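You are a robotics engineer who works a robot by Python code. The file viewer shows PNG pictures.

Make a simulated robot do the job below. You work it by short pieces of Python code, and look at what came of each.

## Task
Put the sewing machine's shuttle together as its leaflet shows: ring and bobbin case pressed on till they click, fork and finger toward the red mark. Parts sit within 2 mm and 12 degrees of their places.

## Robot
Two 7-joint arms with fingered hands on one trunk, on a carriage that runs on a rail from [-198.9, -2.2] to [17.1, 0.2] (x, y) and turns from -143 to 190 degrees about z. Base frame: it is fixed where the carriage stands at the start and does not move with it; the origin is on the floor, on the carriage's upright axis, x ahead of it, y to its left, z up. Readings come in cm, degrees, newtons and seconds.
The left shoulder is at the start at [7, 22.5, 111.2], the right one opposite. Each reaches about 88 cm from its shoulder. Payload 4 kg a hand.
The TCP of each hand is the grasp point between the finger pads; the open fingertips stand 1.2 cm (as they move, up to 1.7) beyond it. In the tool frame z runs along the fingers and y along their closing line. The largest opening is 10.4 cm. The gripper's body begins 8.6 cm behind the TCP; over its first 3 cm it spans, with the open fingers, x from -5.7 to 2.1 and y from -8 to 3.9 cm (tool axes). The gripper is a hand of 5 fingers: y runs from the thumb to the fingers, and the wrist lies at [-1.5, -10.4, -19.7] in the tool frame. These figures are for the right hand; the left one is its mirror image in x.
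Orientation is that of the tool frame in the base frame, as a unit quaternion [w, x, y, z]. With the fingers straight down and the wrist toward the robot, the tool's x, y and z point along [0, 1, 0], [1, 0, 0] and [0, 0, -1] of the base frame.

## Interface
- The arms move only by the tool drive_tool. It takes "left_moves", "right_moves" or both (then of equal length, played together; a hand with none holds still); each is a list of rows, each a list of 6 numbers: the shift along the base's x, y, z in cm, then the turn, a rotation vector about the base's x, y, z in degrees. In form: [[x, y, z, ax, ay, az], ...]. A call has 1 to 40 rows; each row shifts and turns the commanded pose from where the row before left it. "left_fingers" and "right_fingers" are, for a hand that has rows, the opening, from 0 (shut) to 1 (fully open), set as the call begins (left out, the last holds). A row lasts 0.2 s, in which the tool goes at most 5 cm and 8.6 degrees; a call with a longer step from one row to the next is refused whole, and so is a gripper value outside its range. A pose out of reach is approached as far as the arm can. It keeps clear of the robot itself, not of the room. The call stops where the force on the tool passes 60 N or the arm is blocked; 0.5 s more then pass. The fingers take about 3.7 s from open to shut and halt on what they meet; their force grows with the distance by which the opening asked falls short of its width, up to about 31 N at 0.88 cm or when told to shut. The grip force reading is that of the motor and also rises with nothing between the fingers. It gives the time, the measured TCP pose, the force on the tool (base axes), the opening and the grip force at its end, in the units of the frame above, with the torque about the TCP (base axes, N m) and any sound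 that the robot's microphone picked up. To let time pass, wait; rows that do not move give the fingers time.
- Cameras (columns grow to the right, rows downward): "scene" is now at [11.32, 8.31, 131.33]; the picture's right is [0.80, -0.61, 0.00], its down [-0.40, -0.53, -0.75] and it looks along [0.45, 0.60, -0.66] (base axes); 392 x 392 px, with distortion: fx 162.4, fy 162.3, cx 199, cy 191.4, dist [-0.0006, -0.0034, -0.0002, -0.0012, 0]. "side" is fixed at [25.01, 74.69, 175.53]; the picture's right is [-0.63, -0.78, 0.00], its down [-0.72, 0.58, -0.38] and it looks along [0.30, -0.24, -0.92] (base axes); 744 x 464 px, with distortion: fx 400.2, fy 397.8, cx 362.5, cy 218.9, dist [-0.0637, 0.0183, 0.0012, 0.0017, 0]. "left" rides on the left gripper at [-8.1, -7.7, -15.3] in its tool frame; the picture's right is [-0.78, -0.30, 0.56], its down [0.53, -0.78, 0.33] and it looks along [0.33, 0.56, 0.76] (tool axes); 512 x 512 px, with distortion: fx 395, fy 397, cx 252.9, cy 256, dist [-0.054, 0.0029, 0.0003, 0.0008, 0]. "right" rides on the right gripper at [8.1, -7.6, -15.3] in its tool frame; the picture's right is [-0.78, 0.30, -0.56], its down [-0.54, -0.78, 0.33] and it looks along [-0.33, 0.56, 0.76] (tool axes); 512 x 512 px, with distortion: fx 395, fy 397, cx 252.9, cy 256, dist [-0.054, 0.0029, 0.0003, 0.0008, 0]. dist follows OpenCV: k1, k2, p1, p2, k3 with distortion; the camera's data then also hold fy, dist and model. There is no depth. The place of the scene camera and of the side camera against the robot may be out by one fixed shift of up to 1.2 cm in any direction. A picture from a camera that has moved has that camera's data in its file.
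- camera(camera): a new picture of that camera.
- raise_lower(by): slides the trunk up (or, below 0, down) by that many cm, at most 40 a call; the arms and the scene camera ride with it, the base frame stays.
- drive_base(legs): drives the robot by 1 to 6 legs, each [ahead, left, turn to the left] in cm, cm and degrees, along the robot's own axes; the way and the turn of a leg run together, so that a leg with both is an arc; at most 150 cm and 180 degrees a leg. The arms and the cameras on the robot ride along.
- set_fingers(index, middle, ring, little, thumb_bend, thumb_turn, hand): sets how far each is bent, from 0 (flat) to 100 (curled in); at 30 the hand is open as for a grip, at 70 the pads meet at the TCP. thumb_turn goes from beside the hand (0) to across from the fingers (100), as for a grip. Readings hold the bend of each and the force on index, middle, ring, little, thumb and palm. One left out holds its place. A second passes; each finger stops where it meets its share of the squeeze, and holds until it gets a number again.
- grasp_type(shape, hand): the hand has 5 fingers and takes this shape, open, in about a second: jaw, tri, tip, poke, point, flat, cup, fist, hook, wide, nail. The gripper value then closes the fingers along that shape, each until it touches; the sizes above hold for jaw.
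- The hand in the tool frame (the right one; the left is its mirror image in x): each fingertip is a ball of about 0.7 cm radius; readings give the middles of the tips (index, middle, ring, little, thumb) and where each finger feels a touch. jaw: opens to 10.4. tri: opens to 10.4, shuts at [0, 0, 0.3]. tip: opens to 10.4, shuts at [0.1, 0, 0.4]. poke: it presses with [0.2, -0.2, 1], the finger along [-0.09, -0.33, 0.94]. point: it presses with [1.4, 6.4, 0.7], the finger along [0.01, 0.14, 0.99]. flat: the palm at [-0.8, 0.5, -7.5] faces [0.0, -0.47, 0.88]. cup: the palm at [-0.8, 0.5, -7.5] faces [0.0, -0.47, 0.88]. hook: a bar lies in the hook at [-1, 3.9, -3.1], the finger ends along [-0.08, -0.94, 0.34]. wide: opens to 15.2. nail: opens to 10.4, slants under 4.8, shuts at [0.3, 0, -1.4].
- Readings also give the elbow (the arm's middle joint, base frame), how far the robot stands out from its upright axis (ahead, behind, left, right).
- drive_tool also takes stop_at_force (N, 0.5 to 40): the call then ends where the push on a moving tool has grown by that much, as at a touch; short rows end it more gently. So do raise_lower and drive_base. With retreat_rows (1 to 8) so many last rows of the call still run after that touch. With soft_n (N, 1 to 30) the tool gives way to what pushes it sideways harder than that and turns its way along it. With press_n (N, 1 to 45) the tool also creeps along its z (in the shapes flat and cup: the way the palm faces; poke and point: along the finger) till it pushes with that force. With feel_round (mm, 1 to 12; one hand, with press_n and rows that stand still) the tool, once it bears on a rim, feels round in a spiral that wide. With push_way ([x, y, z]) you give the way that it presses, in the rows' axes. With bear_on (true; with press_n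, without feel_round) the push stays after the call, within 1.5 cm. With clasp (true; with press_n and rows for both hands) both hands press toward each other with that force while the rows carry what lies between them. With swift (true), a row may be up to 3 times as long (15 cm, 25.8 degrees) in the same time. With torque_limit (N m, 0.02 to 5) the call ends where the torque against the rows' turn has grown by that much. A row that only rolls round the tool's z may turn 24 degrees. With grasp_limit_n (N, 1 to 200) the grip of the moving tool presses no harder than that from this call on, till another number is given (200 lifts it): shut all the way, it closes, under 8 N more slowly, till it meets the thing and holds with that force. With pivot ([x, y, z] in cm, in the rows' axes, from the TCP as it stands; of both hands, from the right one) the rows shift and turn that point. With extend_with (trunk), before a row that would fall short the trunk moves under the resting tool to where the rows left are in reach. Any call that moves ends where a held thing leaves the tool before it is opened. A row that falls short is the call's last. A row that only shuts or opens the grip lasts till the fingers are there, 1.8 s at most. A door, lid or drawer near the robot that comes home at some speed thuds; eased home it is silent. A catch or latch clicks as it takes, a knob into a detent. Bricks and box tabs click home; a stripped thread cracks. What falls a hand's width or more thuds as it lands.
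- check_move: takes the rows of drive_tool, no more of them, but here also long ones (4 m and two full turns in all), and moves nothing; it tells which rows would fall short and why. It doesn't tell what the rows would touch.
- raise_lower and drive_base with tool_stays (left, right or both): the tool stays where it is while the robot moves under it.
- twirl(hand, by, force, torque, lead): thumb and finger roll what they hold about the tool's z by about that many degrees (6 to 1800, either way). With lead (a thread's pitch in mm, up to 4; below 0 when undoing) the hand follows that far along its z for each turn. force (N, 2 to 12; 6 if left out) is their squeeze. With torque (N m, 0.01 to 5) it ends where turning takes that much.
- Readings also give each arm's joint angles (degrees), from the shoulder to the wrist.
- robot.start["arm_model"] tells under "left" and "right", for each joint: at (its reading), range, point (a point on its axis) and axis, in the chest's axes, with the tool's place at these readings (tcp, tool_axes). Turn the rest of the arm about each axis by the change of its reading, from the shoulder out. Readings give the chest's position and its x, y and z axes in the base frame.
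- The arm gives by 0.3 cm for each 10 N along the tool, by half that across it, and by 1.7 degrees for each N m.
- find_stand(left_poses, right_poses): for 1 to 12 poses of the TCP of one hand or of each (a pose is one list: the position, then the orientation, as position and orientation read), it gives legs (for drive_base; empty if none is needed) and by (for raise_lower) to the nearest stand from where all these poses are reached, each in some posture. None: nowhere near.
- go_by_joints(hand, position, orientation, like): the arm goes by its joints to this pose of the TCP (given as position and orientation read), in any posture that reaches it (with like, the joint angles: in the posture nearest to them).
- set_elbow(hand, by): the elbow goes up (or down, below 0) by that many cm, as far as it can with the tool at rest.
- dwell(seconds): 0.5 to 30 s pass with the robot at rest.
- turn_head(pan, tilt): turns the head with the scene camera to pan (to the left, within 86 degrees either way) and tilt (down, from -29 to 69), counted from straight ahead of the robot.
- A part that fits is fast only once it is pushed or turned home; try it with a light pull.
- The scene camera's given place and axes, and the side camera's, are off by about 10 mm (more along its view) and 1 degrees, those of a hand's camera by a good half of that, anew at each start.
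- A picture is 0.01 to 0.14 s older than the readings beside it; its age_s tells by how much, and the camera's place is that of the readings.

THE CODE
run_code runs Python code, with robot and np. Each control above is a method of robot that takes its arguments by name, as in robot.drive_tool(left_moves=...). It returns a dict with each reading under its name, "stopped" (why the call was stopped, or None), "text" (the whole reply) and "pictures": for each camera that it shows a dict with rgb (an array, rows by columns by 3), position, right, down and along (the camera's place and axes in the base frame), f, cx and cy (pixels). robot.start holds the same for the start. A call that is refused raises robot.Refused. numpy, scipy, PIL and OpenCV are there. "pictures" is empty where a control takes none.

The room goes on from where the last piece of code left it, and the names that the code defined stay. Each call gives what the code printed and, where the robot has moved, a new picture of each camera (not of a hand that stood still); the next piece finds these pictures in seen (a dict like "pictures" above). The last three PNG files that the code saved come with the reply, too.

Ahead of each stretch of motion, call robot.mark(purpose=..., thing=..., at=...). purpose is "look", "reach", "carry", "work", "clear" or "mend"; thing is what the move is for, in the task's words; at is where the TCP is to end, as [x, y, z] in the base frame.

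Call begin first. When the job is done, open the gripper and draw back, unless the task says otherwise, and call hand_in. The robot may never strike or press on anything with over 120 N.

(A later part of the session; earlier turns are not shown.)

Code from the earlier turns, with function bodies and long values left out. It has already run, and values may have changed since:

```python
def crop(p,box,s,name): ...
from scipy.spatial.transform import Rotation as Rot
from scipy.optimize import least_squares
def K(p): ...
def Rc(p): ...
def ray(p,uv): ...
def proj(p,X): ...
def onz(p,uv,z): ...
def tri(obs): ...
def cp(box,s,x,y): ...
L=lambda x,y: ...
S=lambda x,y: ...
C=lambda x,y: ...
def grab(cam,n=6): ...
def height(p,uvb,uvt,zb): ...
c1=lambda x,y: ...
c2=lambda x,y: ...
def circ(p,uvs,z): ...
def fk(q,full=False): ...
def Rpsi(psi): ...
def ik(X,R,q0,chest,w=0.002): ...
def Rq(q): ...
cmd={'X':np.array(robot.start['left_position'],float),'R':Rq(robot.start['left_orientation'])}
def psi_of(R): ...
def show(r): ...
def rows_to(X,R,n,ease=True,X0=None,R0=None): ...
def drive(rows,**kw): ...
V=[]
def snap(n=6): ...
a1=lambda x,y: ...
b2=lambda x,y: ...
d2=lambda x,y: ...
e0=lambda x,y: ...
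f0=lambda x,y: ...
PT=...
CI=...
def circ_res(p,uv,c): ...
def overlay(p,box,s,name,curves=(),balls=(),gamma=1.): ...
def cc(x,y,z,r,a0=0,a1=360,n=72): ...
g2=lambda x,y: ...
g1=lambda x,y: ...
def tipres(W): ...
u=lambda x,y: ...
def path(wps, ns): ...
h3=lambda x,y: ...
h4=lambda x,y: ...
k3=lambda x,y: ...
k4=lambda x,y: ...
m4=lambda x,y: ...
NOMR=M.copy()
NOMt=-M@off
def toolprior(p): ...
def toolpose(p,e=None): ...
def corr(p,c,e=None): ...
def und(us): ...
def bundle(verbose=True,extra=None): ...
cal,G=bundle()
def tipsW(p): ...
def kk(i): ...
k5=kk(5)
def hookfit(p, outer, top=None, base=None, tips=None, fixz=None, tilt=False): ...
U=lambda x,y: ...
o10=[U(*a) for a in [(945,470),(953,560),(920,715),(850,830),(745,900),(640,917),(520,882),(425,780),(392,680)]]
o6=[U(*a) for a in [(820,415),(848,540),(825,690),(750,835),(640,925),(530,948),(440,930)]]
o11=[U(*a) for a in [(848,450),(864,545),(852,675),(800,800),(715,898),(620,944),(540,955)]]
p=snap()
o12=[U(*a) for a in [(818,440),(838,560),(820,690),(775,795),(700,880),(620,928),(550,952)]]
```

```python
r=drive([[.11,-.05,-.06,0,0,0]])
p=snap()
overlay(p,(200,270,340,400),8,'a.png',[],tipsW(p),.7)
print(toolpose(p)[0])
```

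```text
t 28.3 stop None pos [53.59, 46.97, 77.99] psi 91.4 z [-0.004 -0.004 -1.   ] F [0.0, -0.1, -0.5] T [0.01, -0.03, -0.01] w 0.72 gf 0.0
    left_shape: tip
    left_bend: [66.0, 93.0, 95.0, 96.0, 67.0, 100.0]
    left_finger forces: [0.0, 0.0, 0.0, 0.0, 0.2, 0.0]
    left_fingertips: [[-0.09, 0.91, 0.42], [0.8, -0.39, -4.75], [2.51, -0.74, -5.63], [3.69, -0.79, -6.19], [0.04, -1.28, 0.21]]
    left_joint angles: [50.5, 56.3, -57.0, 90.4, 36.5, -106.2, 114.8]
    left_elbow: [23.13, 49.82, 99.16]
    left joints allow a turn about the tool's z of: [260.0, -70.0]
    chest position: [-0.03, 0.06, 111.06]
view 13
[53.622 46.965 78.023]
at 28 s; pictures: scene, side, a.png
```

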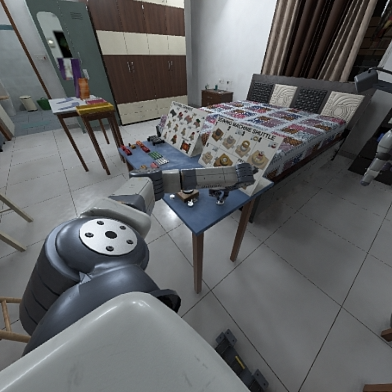

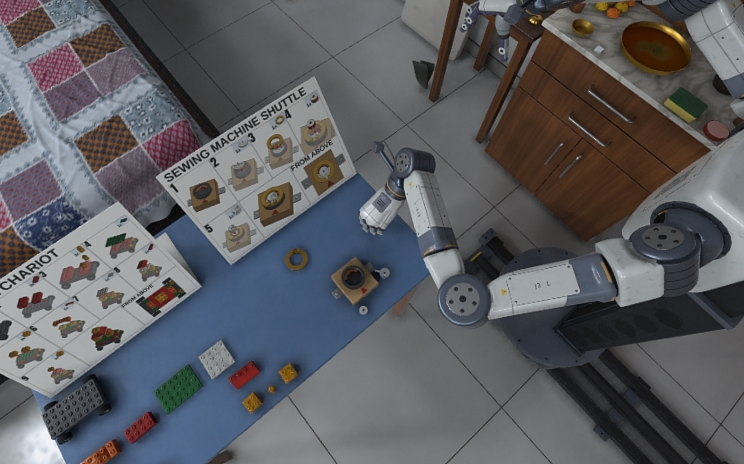

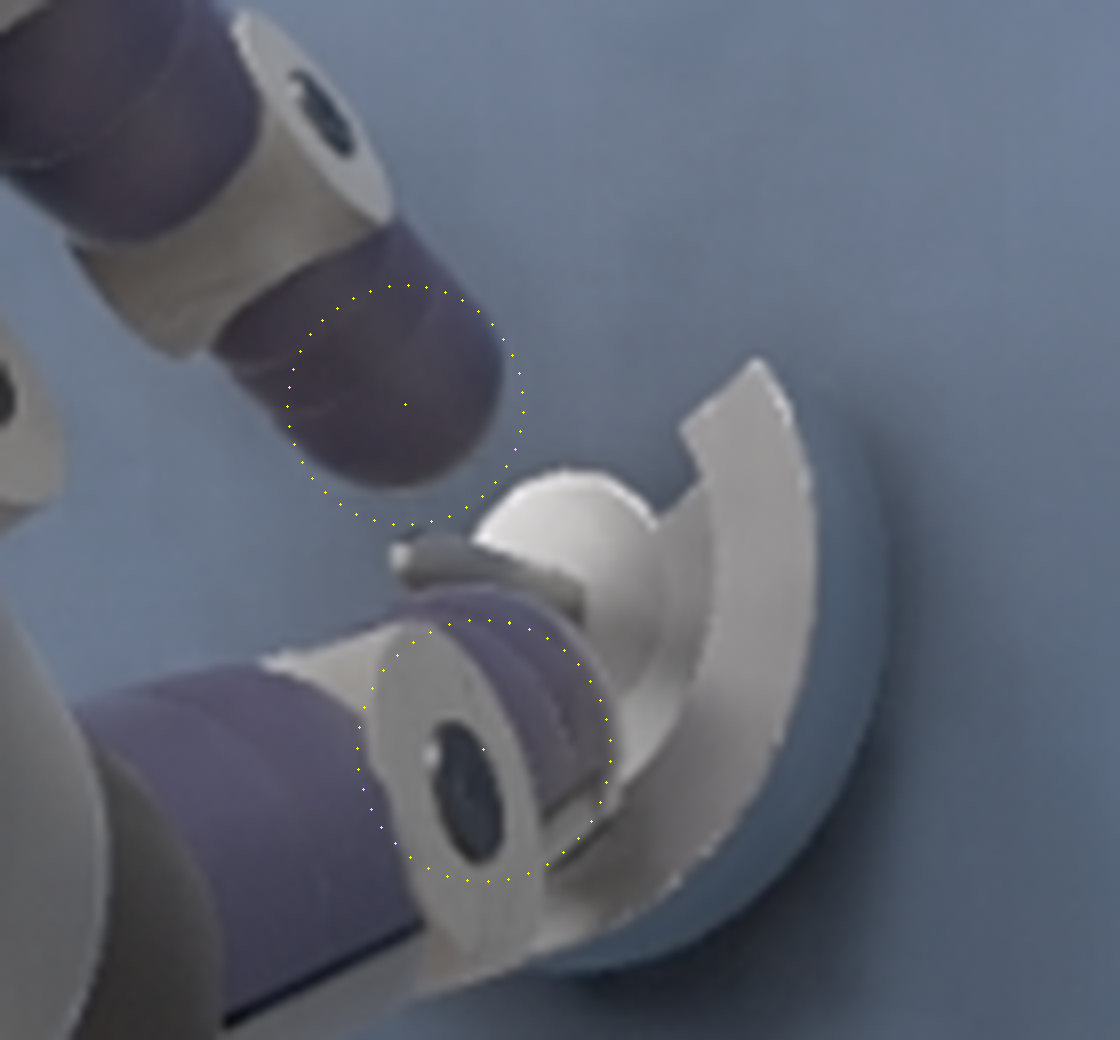

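```python
r=drive([[0,0,-.04,0,0,0]]*3+[[0,0,0,0,0,0]]*2,left_fingers=0.0,grasp_limit_n=3)
p=snap()
overlay(p,(200,270,340,400),8,'a.png',[],tipsW(p),.7)
print(toolpose(p)[0])
```

```text
t 30.0 stop None pos [53.56, 46.94, 77.83] psi 91.4 z [-0.004 -0.002 -1.   ] F [-0.1, 1.1, 0.5] T [0.02, 0.01, 0.01] w 0.0 gf 2.6
    left_mean force: [0.29, 0.06, 0.57]
    left_shape: tip
    left_bend: [68.0, 97.0, 98.0, 99.0, 69.0, 100.0]
    left_finger forces: [4.1, 0.0, 0.0, 0.0, 3.9, 0.0]
    left_fingertips: [[-0.13, 0.67, 0.54], [0.8, -0.42, -5.4], [2.52, -0.57, -5.98], [3.56, -0.66, -6.53], [-0.05, -0.9, 0.28]]
    left_touch: [[-0.04, 0.13, 0.4], -, -, -, [0.09, -0.27, 0.38]]
    left_joint angles: [50.5, 56.3, -57.0, 90.3, 36.4, -106.2, 114.9]
    left_elbow: [23.13, 49.82, 99.16]
    left joints allow a turn about the tool's z of: [260.0, -70.0]
    chest position: [-0.04, 0.05, 111.06]
view 14
[53.537 46.886 77.883]
at 30 s; pictures: scene, left, side, a.png
```

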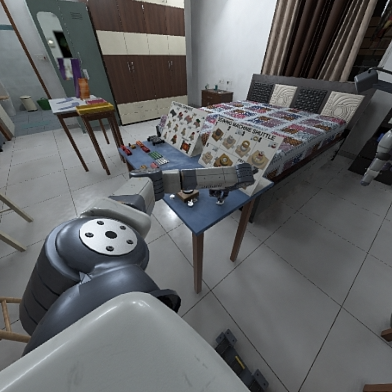

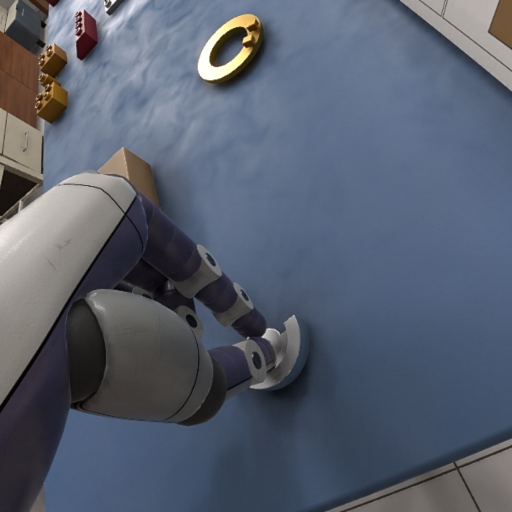

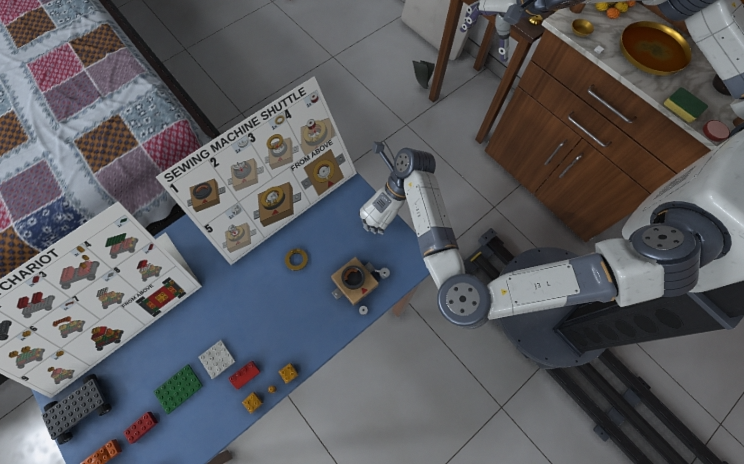

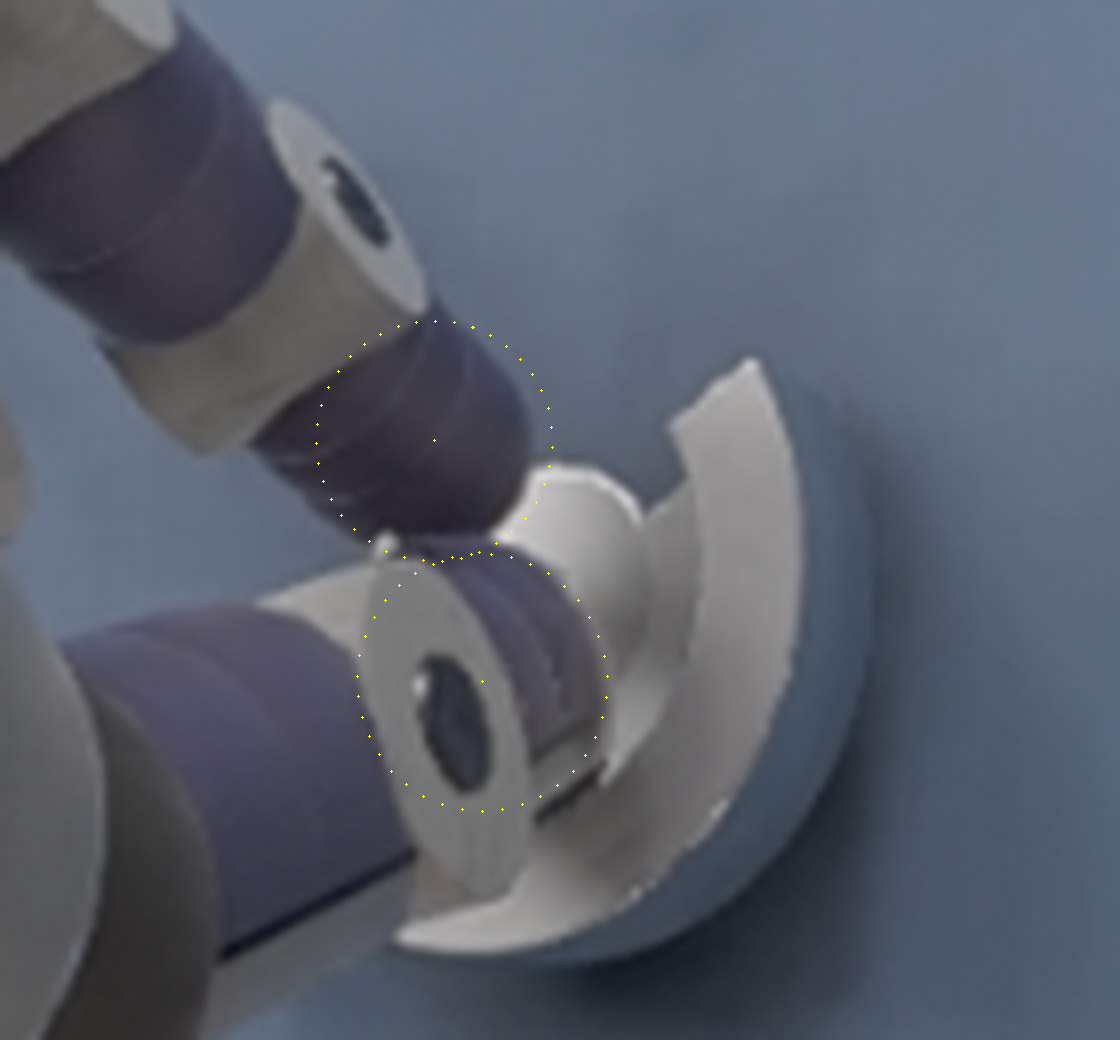

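```python
robot.mark(purpose='carry',thing='shuttle hook',at=[44.95,60.5,80.8])
r=drive([[0,0,.15,0,0,0],[0,0,.45,0,0,0],[0,0,.6,0,0,0],[0,0,.4,0,0,0]])
p=snap(4)
overlay(p,(200,270,340,400),8,'a.png',[],tipsW(p),.7)
```

```text
t 31.2 stop None pos [53.61, 46.8, 79.53] psi 91.4 z [-0.004 -0.004 -1.   ] F [-0.2, 0.3, -0.7] T [0.03, -0.02, -0.02] w 0.0 gf 2.7
    left_shape: tip
    left_bend: [68.0, 97.0, 98.0, 99.0, 69.0, 100.0]
    left_finger forces: [3.8, 0.1, 0.1, 0.1, 3.7, 0.1]
    left_fingertips: [[-0.13, 0.67, 0.54], [0.8, -0.42, -5.4], [2.52, -0.57, -5.98], [3.56, -0.66, -6.53], [-0.05, -0.9, 0.28]]
    left_touch: [[0.04, 0.12, 0.44], -, -, -, [0.11, -0.28, 0.36]]
    left_joint angles: [51.6, 56.7, -56.3, 91.4, 37.0, -107.9, 114.0]
    left_elbow: [23.55, 49.87, 99.58]
    left joints allow a turn about the tool's z of: [260.0, -70.0]
    chest position: [-0.02, 0.07, 111.06]
view 15
at 31 s; pictures: scene, left, side, a.png
```

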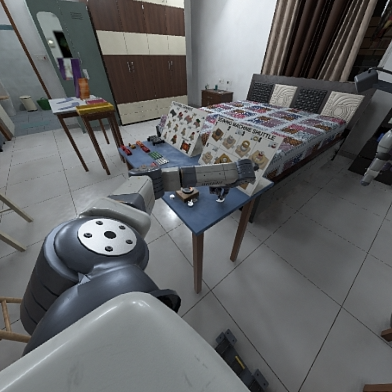

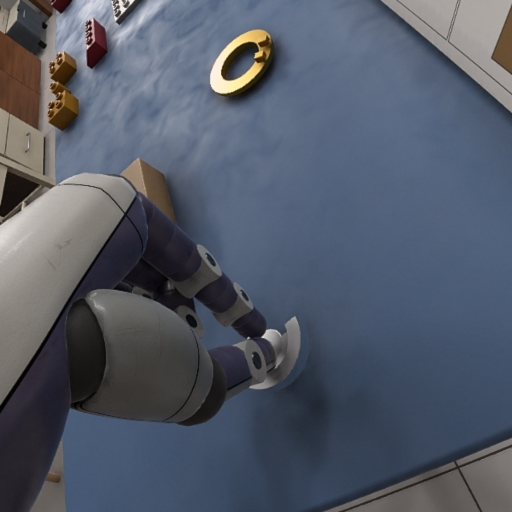

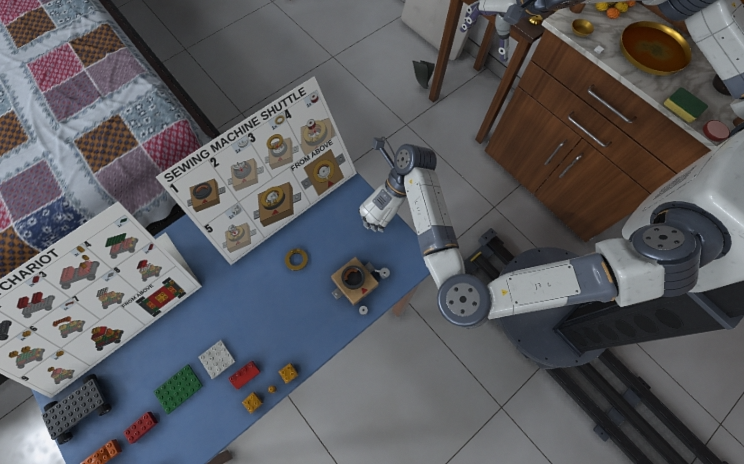

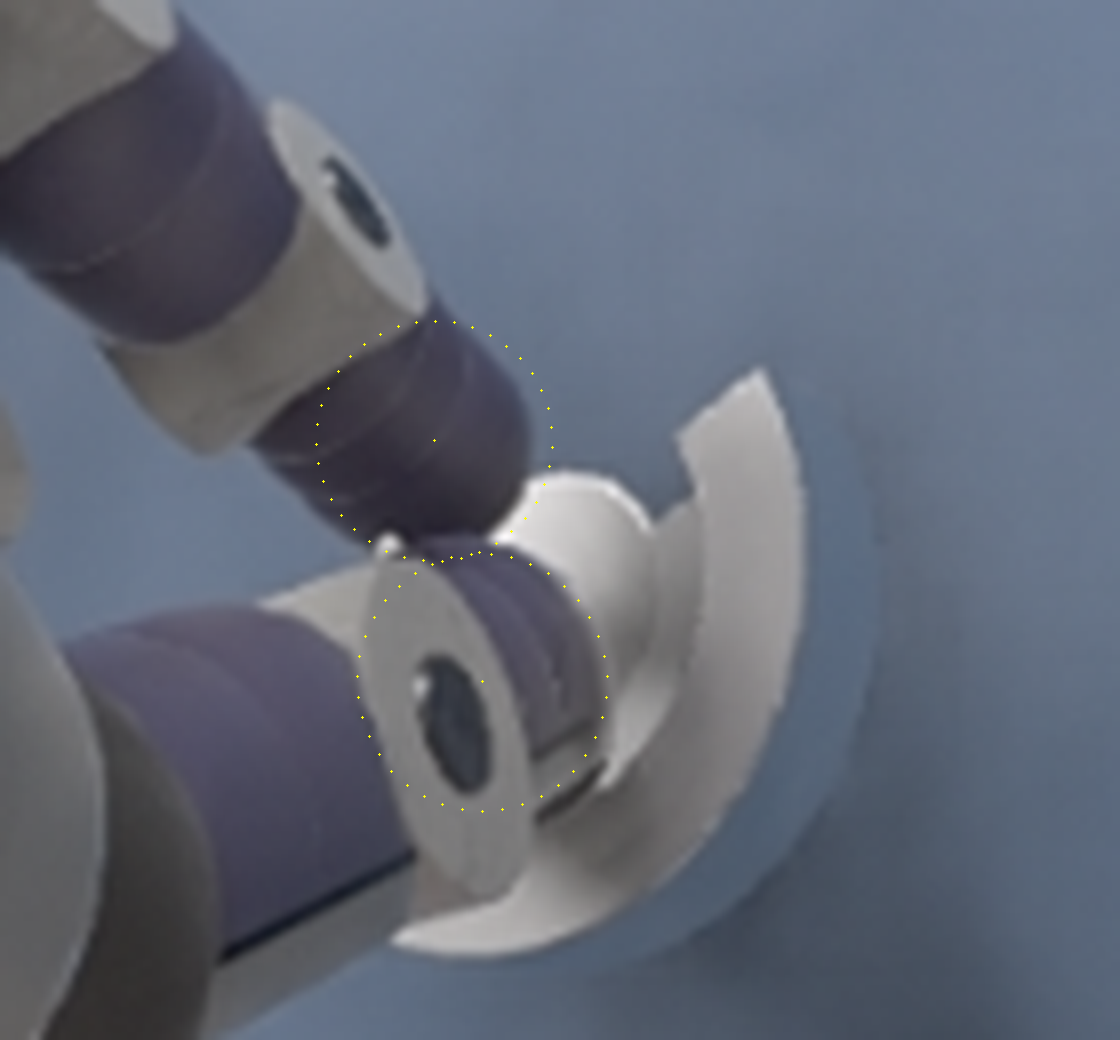

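```python
o15=[U(*a) for a in [(795,455),(807,560),(788,690),(740,790),(665,880),(570,940),(480,957),(420,951)]]
for fz in (None,.72):
    x15=hookfit(V[15],o15,U(387,548),None,[(-1,U(760,365))],fixz=fz,tilt=True)
markdir=np.degrees(np.arctan2(*(G['blkFL']-G['blkFR'])[1::-1]))+90;print('mark dir',markdir,np.degrees(np.arctan2(*(G['drvB']-G['drvA'])[1::-1]))+90,np.degrees(np.arctan2(*((G['tri_l']+G['tri_r'])/2-G['race_o'][:3])[1::-1])))
psi=1.0+x15[3]
RC_=G['race_o'][:2]
T=np.r_[RC_,82.9]-Rpsi(psi)@np.r_[x15[:2],0]
rows=path([([50.5,52.5,83.2],50),(T,psi)],[8,9])
print(robot.check_move(left_moves=rows)['text'])
r=drive(rows)
p=snap()
overlay(p,(180,240,370,450),6,'a.png',[cc(*G['race_o'])]+[[G[k]] for k in ('tri_tip','tri_r','tri_l','blkFR','drvA','drvB')],[],.7)
```

```text
hook in tool [-0.156 -0.218  0.407  6.661  0.008  0.06 ] rms 0.103447602162688
hook in tool [-0.025 -0.136  0.711  4.65   0.016  0.021] rms 0.28730628999016633
mark dir 180.81879694982644 181.4548556204386 -179.24207069913666
max step 1.4370917702991555 6.863229651058196
every row is in reach
left fingertips at the last pose, as now bent (base frame): [[45.7, 60.5, 82.4], [44.6, 61.4, 88.2], [44.2, 63.0, 88.9], [44.0, 64.1, 89.5], [44.2, 60.5, 82.6]]
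t 35.0 stop None pos [45.05, 60.49, 83.01] psi 5.3 z [ 0.003 -0.006 -1.   ] F [0.0, -0.7, -0.3] T [-0.01, 0.0, 0.03] w 0.0 gf 3.1
    left_shape: tip
    left_bend: [66.0, 97.0, 99.0, 100.0, 70.0, 100.0]
    left_finger forces: [3.6, 0.1, 0.0, 0.0, 3.5, 0.0]
    left_fingertips: [[-0.13, 0.59, 0.46], [0.8, -0.42, -5.4], [2.52, -0.55, -6.08], [3.64, -0.77, -6.69], [-0.08, -0.86, 0.31]]
    left_touch: [[-0.1, 0.08, 0.49], -, -, -, [0.01, -0.29, 0.38]]
    left_joint angles: [38.4, 99.7, -61.5, 93.3, 97.9, -30.0, -1.1]
    left_elbow: [4.98, 56.41, 114.85]
    left joints allow a turn about the tool's z of: [0.0, 0.0]
    chest position: [-0.02, 0.07, 111.06]
view 16
at 35 s; pictures: scene, left, side, a.png
```

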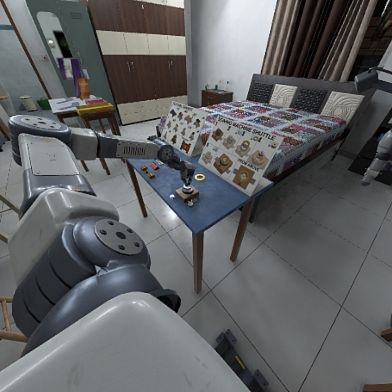

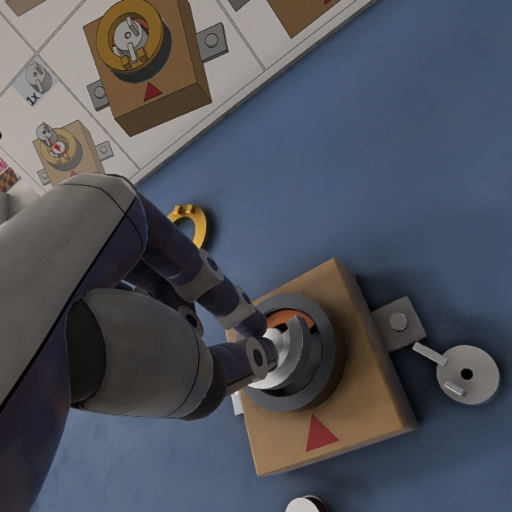

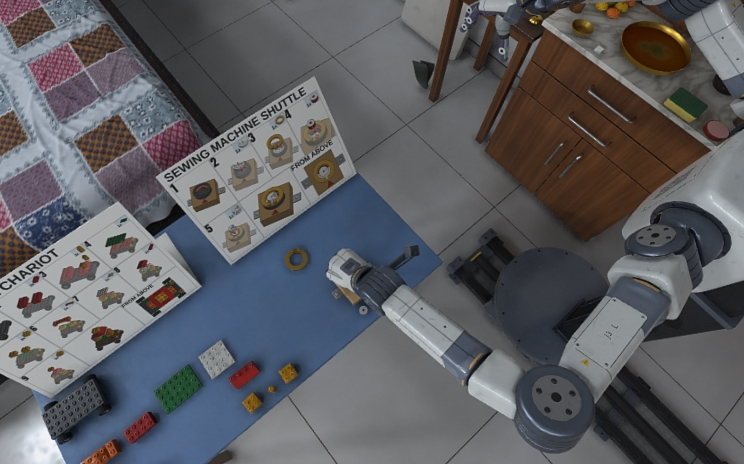

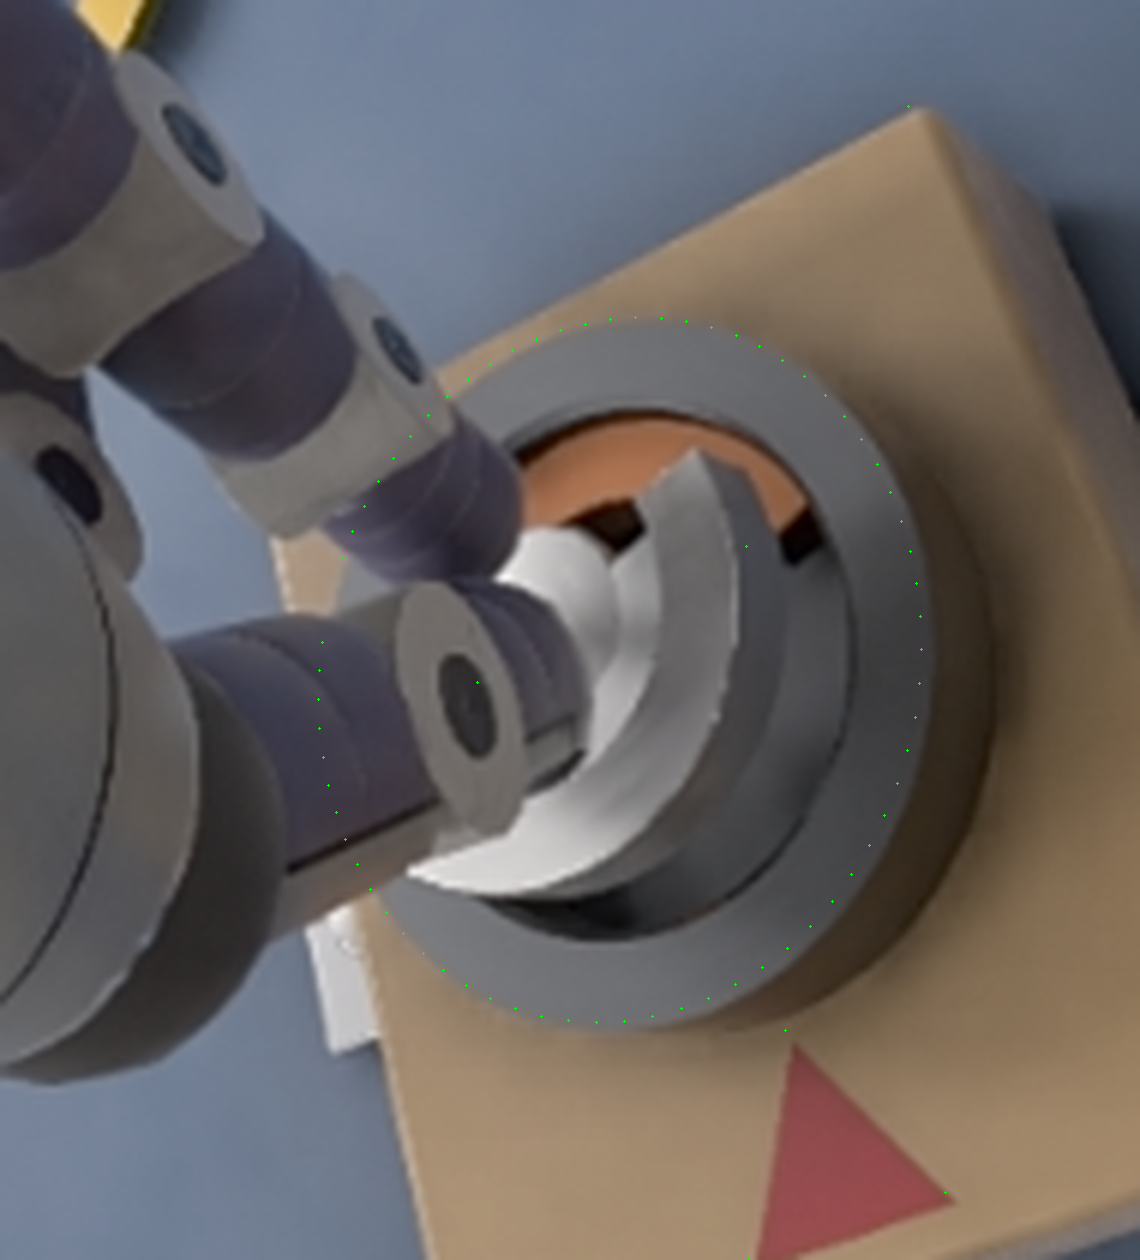

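```python
p=V[16]
overlay(p,(200,270,340,400),8,'a.png',[],[],.6)
overlay(p,(360,285,512,440),7,'b.png',[],[],.7)
overlay(p,(10,0,200,200),6,'c.png',[],[],.8)
```

```text
at 35 s; pictures: a.png, b.png, c.png
```

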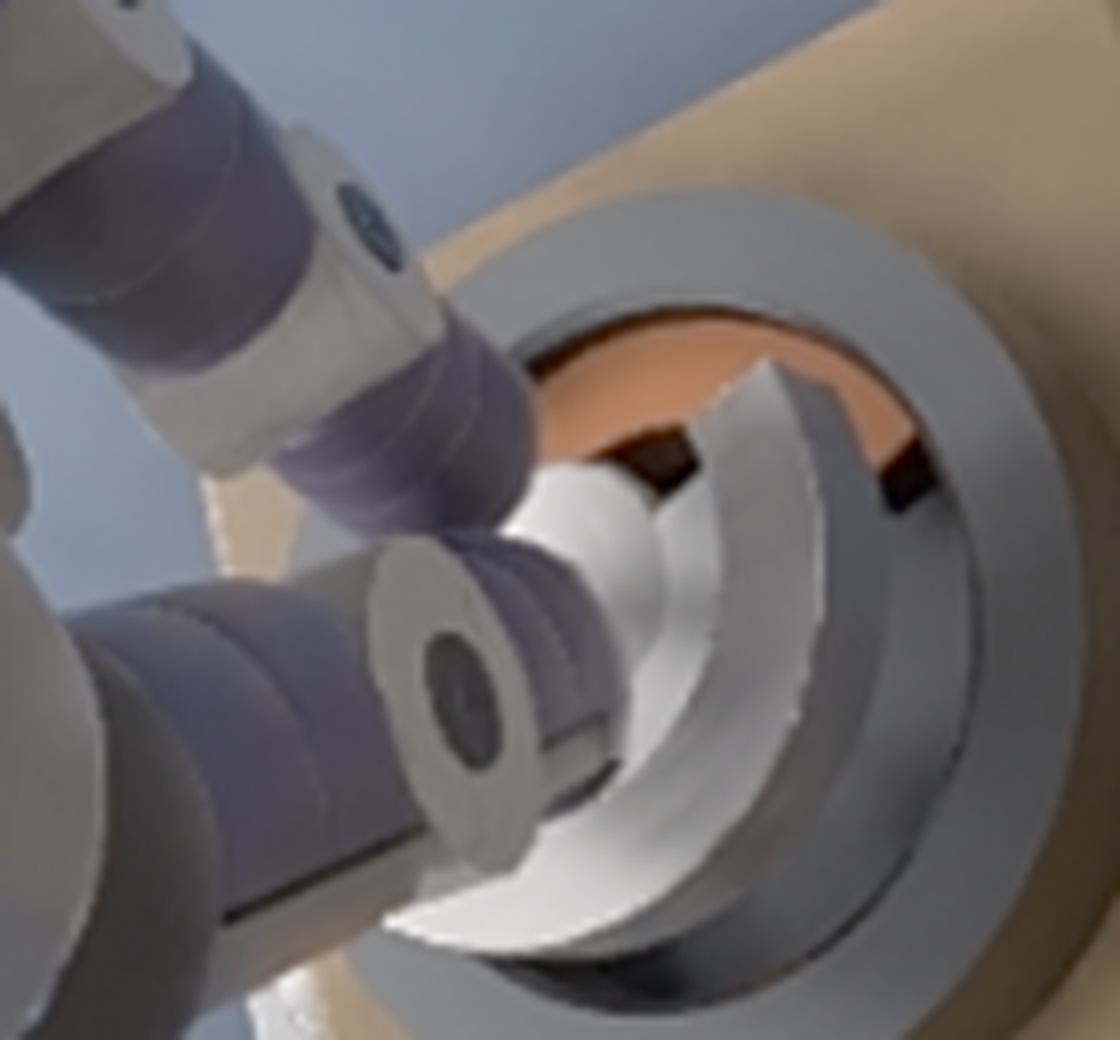

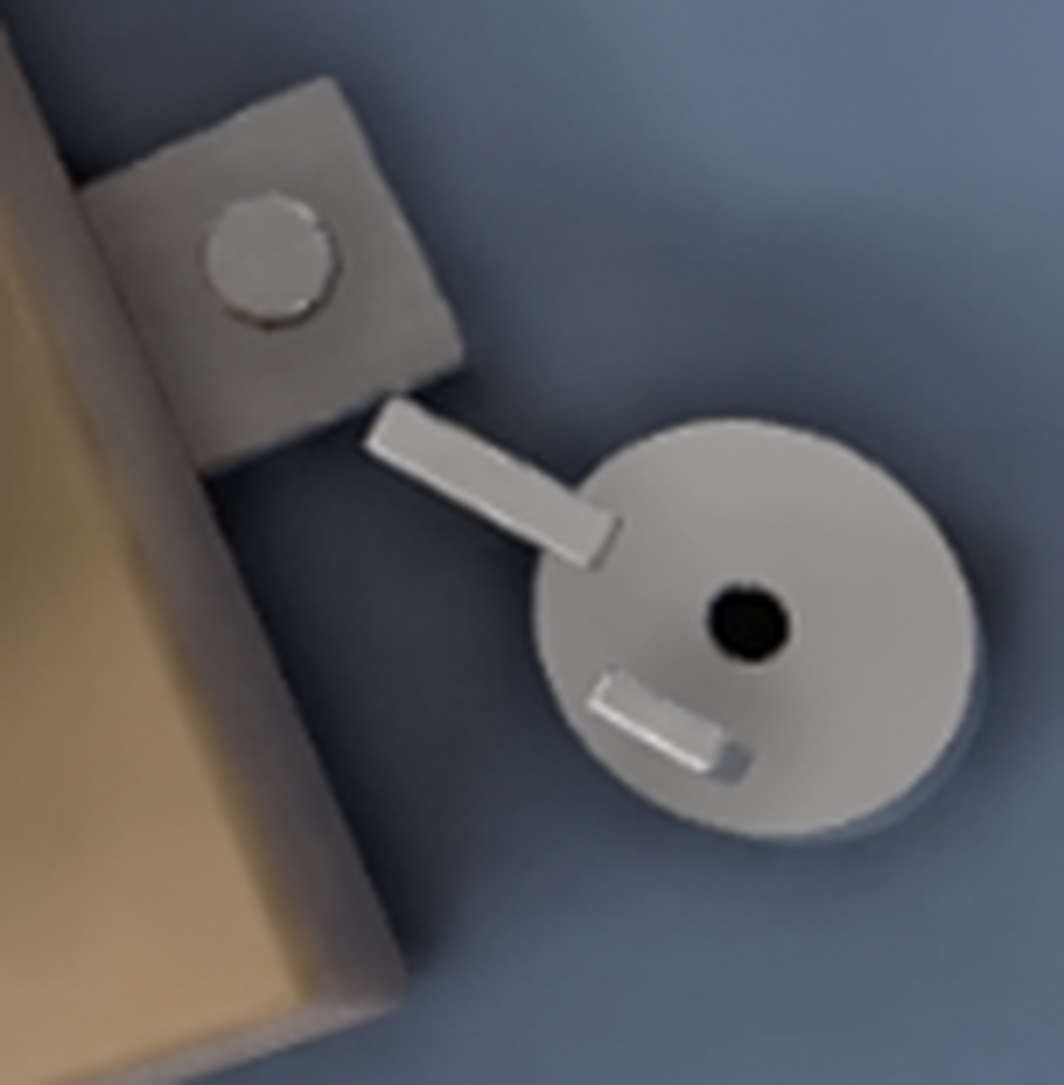

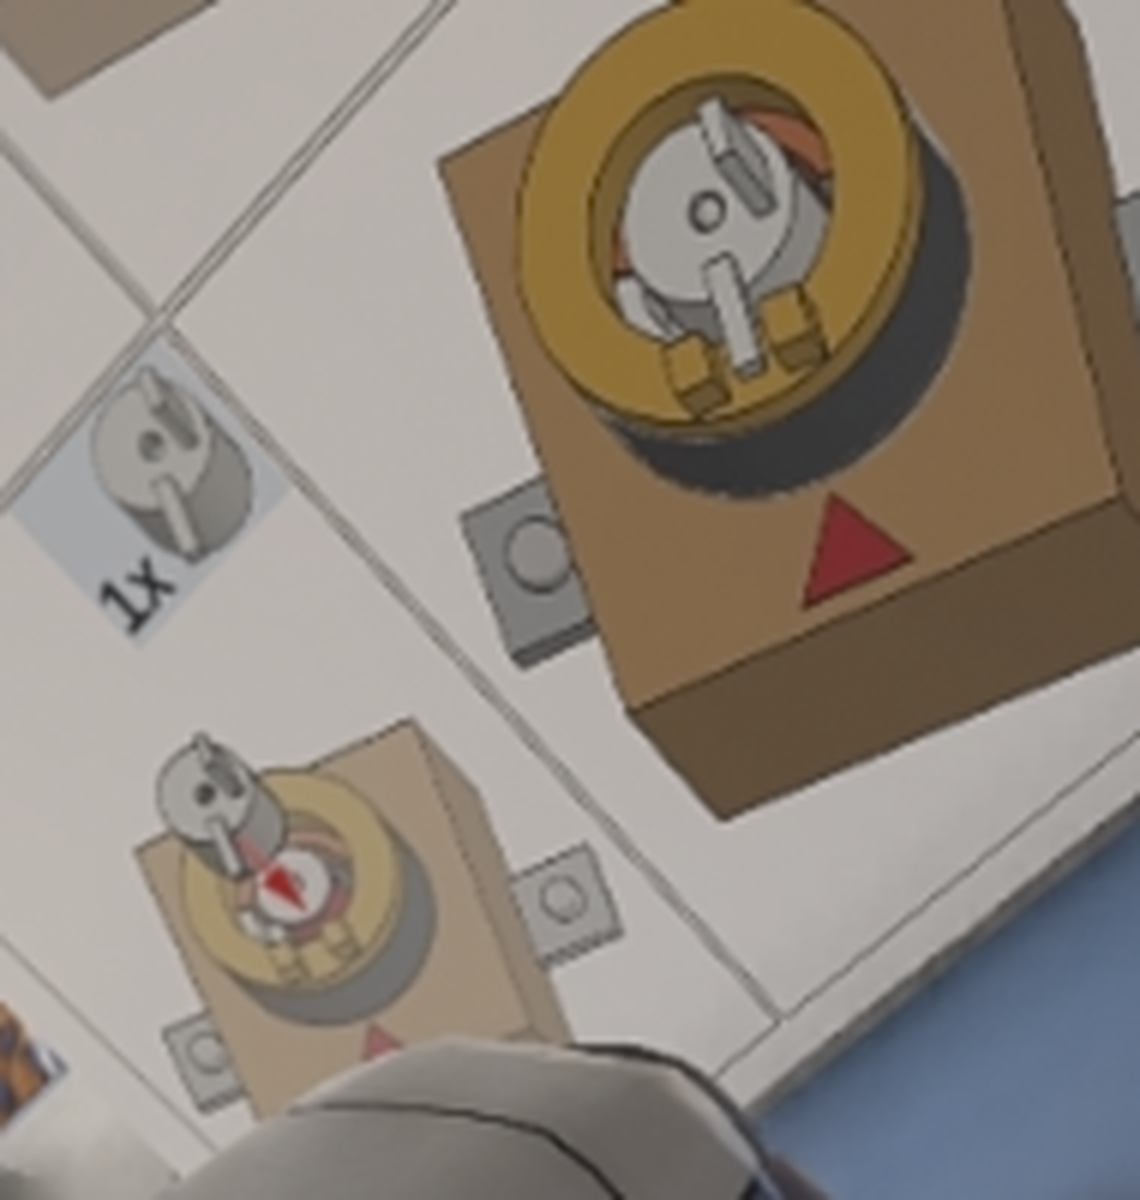

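```python
q16=lambda x,y:(16,cp((180,240),6,x,y)); k16=kk(16); s16=lambda x,y:(16,cp((360,285),7,x,y))
for k,o in {'tri_tip':[q16(795,1040)],'tri_r':[q16(960,1200)],'tabA':[s16(330,73)],'tabB':[s16(468,358)],'screw':[s16(268,255)],'blkFR':[q16(924,107)],'finger':[s16(381,419)],'casehole':[s16(748,622)]}.items(): PT[k]+=o
CI['race_o'][1].extend([q16(*a) for a in [(510,352),(650,318),(800,365),(895,480),(935,650),(895,840),(790,970),(610,1030),(450,978)]])
PT['post2']+=[k5(443,551)]
CI['hook2'][1].extend([(6,u) for u in o6]+[k5(*a) for a in [(830,420),(855,545),(828,700),(775,810),(690,892),(590,938)]])
CI['race_i']=([45,60.5,80.35,2.2],[q16(*a) for a in [(555,422),(640,408),(760,445),(830,535),(856,650),(820,800),(730,905),(610,940),(520,918)]]+[e0(*a) for a in [(585,502),(660,540),(688,630),(660,740),(560,805),(447,690),(480,565)]]+[b2(*a) for a in [(530,243),(610,290),(630,370),(575,505),(480,585),(390,611),(306,500),(400,315)]])
CI['case_o']=([41.4,53.3,77.7,1.3],[s16(*a) for a in [(740,417),(880,465),(960,560),(975,660),(910,785),(780,837),(630,790),(533,610),(640,440)]]+[f0(*a) for a in [(380,787),(465,826),(499,915),(465,1015),(380,1061),(257,920)]]+[a1(*a) for a in [(690,697),(735,730),(753,790),(725,862),(660,893),(605,866)]])
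cal,G=bundle()
X,R=toolpose(V[6]);print('post in tool, view 6',R.T@(G['post2']-X))
X,R=toolpose(V[16]);print('race in tool',R.T@(G['race_o'][:3]-X),R.T@(G['race_i'][:3]-X),R[:,2],psi_of(R))
```

```text
rms 0.7195883379483586 cal [ 0.212  0.47   0.643 -0.164  0.123  0.457] [0.092 0.078 0.146 0.137 0.133 0.278]
0 [-0.049 -0.083 -0.016 -0.164  0.042 -0.104] [37.647 47.428 99.33 ]
1 [ 0.007 -0.008  0.007 -0.044  0.077 -0.04 ] [41.547 47.964 90.982]
2 [-0.051 -0.055 -0.024  0.195  0.063  0.042] [45.053 48.372 82.121]
3 [ 0.095  0.081 -0.032  0.12  -0.013 -0.015] [44.872 48.108 79.562]
4 [-0.048 -0.044  0.145 -0.048  0.192  0.003] [53.522 45.926 79.626]
5 [-0.025  0.042 -0.015 -0.    -0.     0.   ] [53.883 46.12  78.495]
6 [ 0.028  0.021  0.023 -0.018  0.018 -0.   ] [53.955 46.109 78.57 ]
7 [ 0.  0.  0. -0.  0.  0.] [54.044 46.035 77.658]
8 [ 0. -0. -0. -0. -0. -0.] [54.01  46.042 77.662]
9 [ 0. -0. -0. -0.  0.  0.] [53.808 46.134 79.061]
10 [ 0. -0.  0.  0.  0. -0.] [53.535 46.586 79.938]
11 [ 0. -0. -0. -0. -0. -0.] [53.614 46.826 78.83 ]
12 [ 0. -0. -0.  0.  0.  0.] [53.499 46.879 78.003]
13 [-0. -0.  0.  0.  0. -0.] [53.622 46.965 78.023]
14 [ 0.  0. -0. -0. -0. -0.] [53.537 46.886 77.883]
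15 [-0.  0.  0. -0. -0. -0.] [53.636 46.765 79.448]
16 [ 0.055  0.043 -0.048 -0.081  0.112  0.116] [45.148 60.527 82.969]
tri_tip [41.856 60.431 78.97 ]
tri_r [40.341 59.476 79.006]
tri_l [40.307 61.263 79.041]
tabA [46.174 54.296 76.433]
tabB [43.812 54.277 76.411]
screw [44.983 55.22  76.778]
blkFR [48.898 56.606 78.95 ]
blkFL [48.783 64.414 78.942]
hookA [46.825 48.865 77.055]
hookAi [46.217 48.632 77.012]
hookB [42.742 48.19  77.014]
casehole [41.343 53.312 77.627]
finger [43.317 54.834 77.868]
posttop [44.865 48.128 78.   ]
drvA [45.359 59.024 80.   ]
drvB [45.284 61.859 79.978]
post2 [53.874 46.105 78.02 ]
hookAi2 [55.177 46.831 77.073]
hookNotch2 [54.576 46.513 76.294]
race_o [44.913 60.433 80.4    2.901]
hook_o [44.842 48.117 77.084  2.109]
hook2 [53.908 46.107 77.082  2.11 ]
ring_o [58.514 68.334 76.913  2.973]
race_i [44.909 60.465 80.287  2.189]
case_o [41.353 53.323 77.578  1.285]
post in tool, view 6 [0.079 0.014 0.55 ]
race in tool [-0.056 -0.242  2.57 ] [-0.024 -0.244  2.683] [ 0.001 -0.006 -1.   ] 5.338352479249051
at 35 s; pictures: none, as the robot has not moved
```

```python
def toolcam():
    w={k:V[0][k] for k in ('f','fy','cx','cy','dist')};w['position']=NOMt+cal[:3];w['right'],w['down'],w['along']=(Rot.from_rotvec(np.radians(cal[3:])).as_matrix()@NOMR).T;return w
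def partfit(p,circles,points,x0,sig,lab=''):
    # part frame: z down like the tool; x=[x,y,z,yaw,rx,ry]; tilt counted from the true vertical
    w=toolcam();Rt=toolpose(p)[1];n0=Rt.T@[0,0,-1.];R0=Rot.from_rotvec(np.cross([0,0,1],n0)).as_matrix()
    def Rp(x): return R0@Rot.from_rotvec(np.radians([x[4],x[5],0])).as_matrix()@Rot.from_euler('z',x[3],degrees=True).as_matrix()
    def f(x):
        R=Rp(x);n=R[:,2];r=[]
        for rad,dz,us in circles:
            c=x[:3]+n*dz
            for u in us:
                o,d=ray(w,u);X=o+d*((c-o)@n)/(d@n);r.append((np.linalg.norm(X-c)-rad)/.02)
        for Pp,u in points: r+=list((proj(w,x[:3]+R@np.array(Pp))[0]-u)/.45)
        f.n=len(r)
        return np.r_[r,(x-np.array(x0))/np.array(sig)]
    s=least_squares(f,np.array(x0,float));sd=np.sqrt(np.diag(np.linalg.inv(s.jac.T@s.jac)))
    print(lab,'in tool',s.x,'sd',sd,'rms %.2f'%np.sqrt(np.mean(s.fun[:f.n]**2)));return s.x,Rp(s.x)
pol=lambda r,a,z:[r*np.cos(np.radians(a)),r*np.sin(np.radians(a)),z]
Us=lambda l:[U(*a) for a in l]
# floor shape from view 10, hook standing on the table
Rh=G['hook_o'][3]
x10,R10=partfit(V[10],[(Rh,0,o10)],[([0,0,-.89],U(570,546)),(pol(Rh,169,0),U(921,396)),(pol(Rh,11,0),U(383,614))],[0,0,2.8,0,0,0],[9,9,9,99,.1,.1])
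w=toolcam()
def inpart(x,R,u,dz):
    o,d=ray(w,u);o=R.T@(o-x[:3]);d=R.T@d;return o+d*(dz-o[2])/d[2]
for dz in (.75,.8,.85):
    Q=np.array([inpart(x10,R10,u,dz) for u in Us([(630,520),(665,482),(722,466),(775,485),(808,525),(707,587)])]);print(dz,np.linalg.norm(Q[:,:2],axis=1),Q[-2:])
for dz in (.95,1.0,1.05):
    Q=np.array([inpart(x10,R10,u,dz) for u in Us([(1018,590),(985,740),(900,862),(800,920),(730,930)])]);print(dz,np.linalg.norm(Q[:,:2],axis=1))
print(inpart(x10,R10,U(838,455),0),inpart(x10,R10,U(921,396),0),inpart(x10,R10,U(383,614),0))
```

```text
in tool [-0.097  0.263  2.861  8.89   0.002 -0.042] sd [0.031 0.024 0.065 0.462 0.099 0.099] rms 0.96
0.75 [0.81  0.828 0.82  0.81  0.81  0.04 ] [[-0.791  0.176  0.75 ]
 [ 0.022  0.034  0.75 ]]
0.8 [0.84  0.852 0.83  0.804 0.792 0.069] [[-0.768  0.193  0.8  ]
 [ 0.046  0.051  0.8  ]]
0.85 [0.871 0.876 0.841 0.8   0.775 0.099] [[-0.745  0.211  0.85 ]
 [ 0.071  0.068  0.85 ]]
0.95 [2.087 2.094 2.123 2.128 2.113]
1.0 [2.065 2.07  2.105 2.117 2.109]
1.05 [2.042 2.047 2.086 2.107 2.105]
[-1.443  0.261  0.   ] [-2.08   0.414  0.   ] [2.058 0.411 0.   ]
at 35 s; pictures: none, as the robot has not moved
```

```python
o16=Us([(808,440),(826,550),(812,660),(770,762),(700,860),(610,927),(490,954),(420,942)])
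b16=Us([(888,580),(868,700),(820,805),(735,905),(640,955)])
d16=Us([(570,462),(620,475),(652,510)])
circs=[(Rh,0,o16),(Rh,.95,b16),(.815,.74,d16)]
pts=[([-2.08,.414,0],U(768,354)),([-1.443,.261,0],U(687,425)),([-.795,.173,.74],U(655,514))]
for sz in (9,.04):
    x16,R16=partfit(V[16],circs,pts,[0,-.1,.76,4,0,0],[9,9,sz,99,9,9])
    print('bottom',x16[:3]+.95*R16[:,2],'grip',x16[:3]+(.43-x16[2])*R16[:,2])
x15,R15=partfit(V[15],[(Rh,0,o15),(.815,.74,Us([(570,470),(620,487),(650,525)]))],[([-2.08,.414,0],U(760,365)),([-1.443,.261,0],U(677,436)),([0,0,-.92],U(387,548))],[0,-.1,.76,4,0,0],[9,9,.04,99,9,9])
X,R=toolpose(V[16]);Wd=lambda Q:X+(x16[:3]+np.array(Q)@R16.T)@R.T
overlay(V[16],(200,270,340,400),8,'a.png',[Wd(cc(0,0,0,Rh,169,371)),Wd(cc(0,0,.95,Rh,169,371)),Wd(cc(0,0,.74,.815,n=30)),cc(*G['race_i'])],[],.6)
```

```text
in tool [ 0.015 -0.068  0.943  2.326 -2.192  3.081] sd [0.047 0.038 0.115 0.761 0.669 0.705] rms 0.80
bottom [ 0.072 -0.031  1.891] grip [-0.016 -0.087  0.431]
 in tool [-0.051 -0.121  0.78   3.016 -2.072  3.291] sd [0.017 0.014 0.038 0.604 0.666 0.689] rms 0.85
bottom [ 0.009 -0.087  1.727] grip [-0.073 -0.134  0.431]
 in tool [ 0.002 -0.138  0.759  4.46   0.481  1.456] sd [0.019 0.018 0.037 0.636 0.916 0.797] rms 0.62
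at 35 s; pictures: a.png
```

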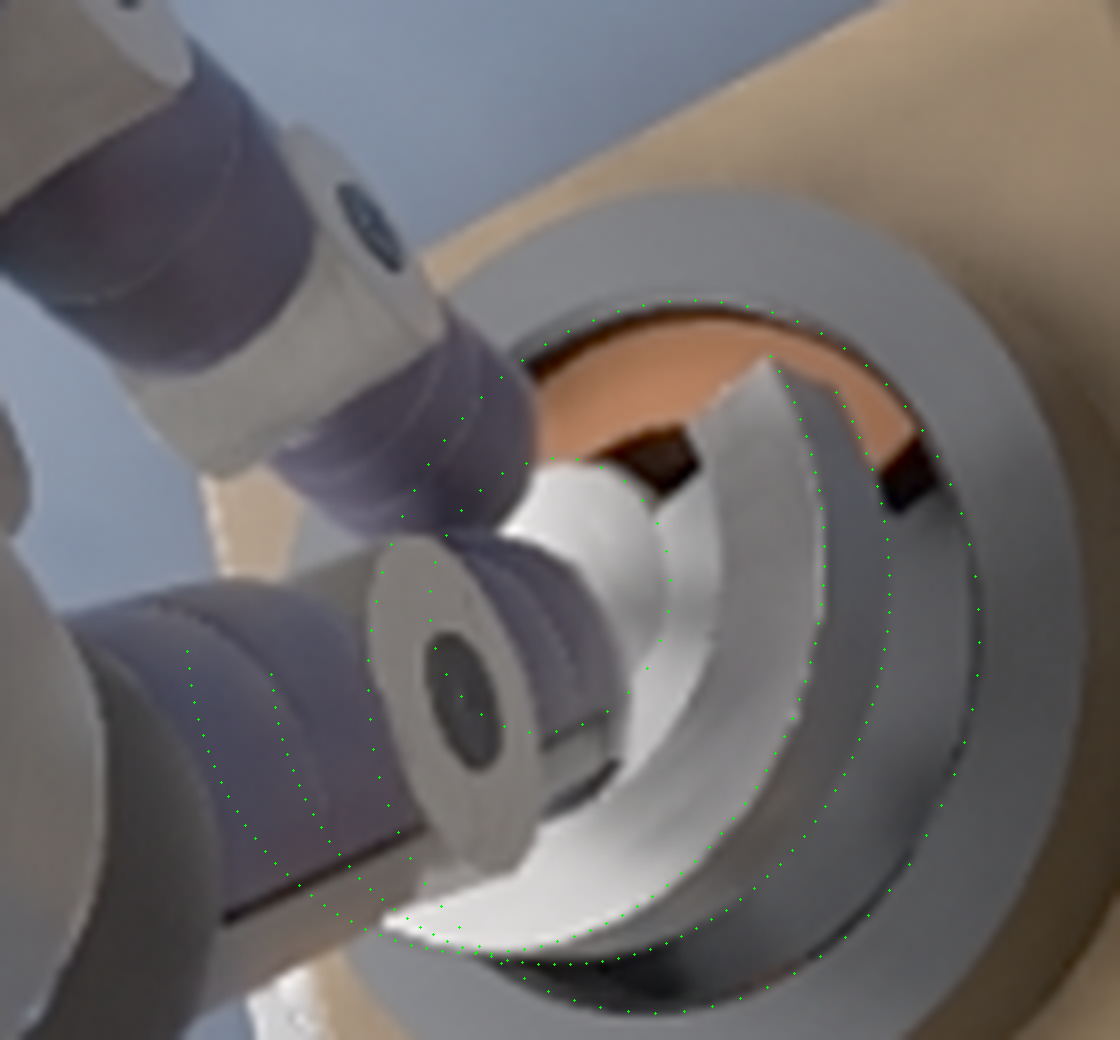

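```python
r=drive([[-.05,-.03,-.2,0,0,-.65],[-.045,-.03,-.25,0,0,-.65],[0,0,-.2,0,0,0]]+[[0,0,-.12,0,0,0]]*4,stop_at_force=2)
p=snap()
X,R=toolpose(p);print(X)
overlay(p,(200,270,340,400),8,'a.png',[Wd(cc(0,0,0,Rh,169,371)),Wd(cc(0,0,.95,Rh,169,371)),Wd(cc(0,0,.74,.815,n=30)),cc(*G['race_i'])],[],.6)
```

```text
t 36.8 stop None pos [45.05, 60.5, 81.76] psi 4.0 z [ 0.004 -0.004 -1.   ] F [-0.5, -0.1, -0.5] T [-0.01, 0.0, -0.04] w 0.0 gf 3.2
    left_shape: tip
    left_bend: [66.0, 97.0, 99.0, 100.0, 70.0, 100.0]
    left_finger forces: [3.6, 0.1, 0.1, 0.0, 3.4, 0.0]
    left_fingertips: [[-0.13, 0.59, 0.46], [0.8, -0.42, -5.4], [2.52, -0.55, -6.08], [3.64, -0.77, -6.69], [-0.08, -0.86, 0.31]]
    left_touch: [[-0.05, 0.06, 0.48], -, -, -, [0.03, -0.3, 0.4]]
    left_joint angles: [38.2, 98.9, -62.7, 92.4, 99.7, -28.7, -4.1]
    left_elbow: [5.72, 56.52, 114.1]
    left joints allow a turn about the tool's z of: [0.0, 0.0]
    chest position: [-0.03, 0.07, 111.06]
view 17
[45.05  60.488 81.792]
at 37 s; pictures: scene, left, side, a.png
```

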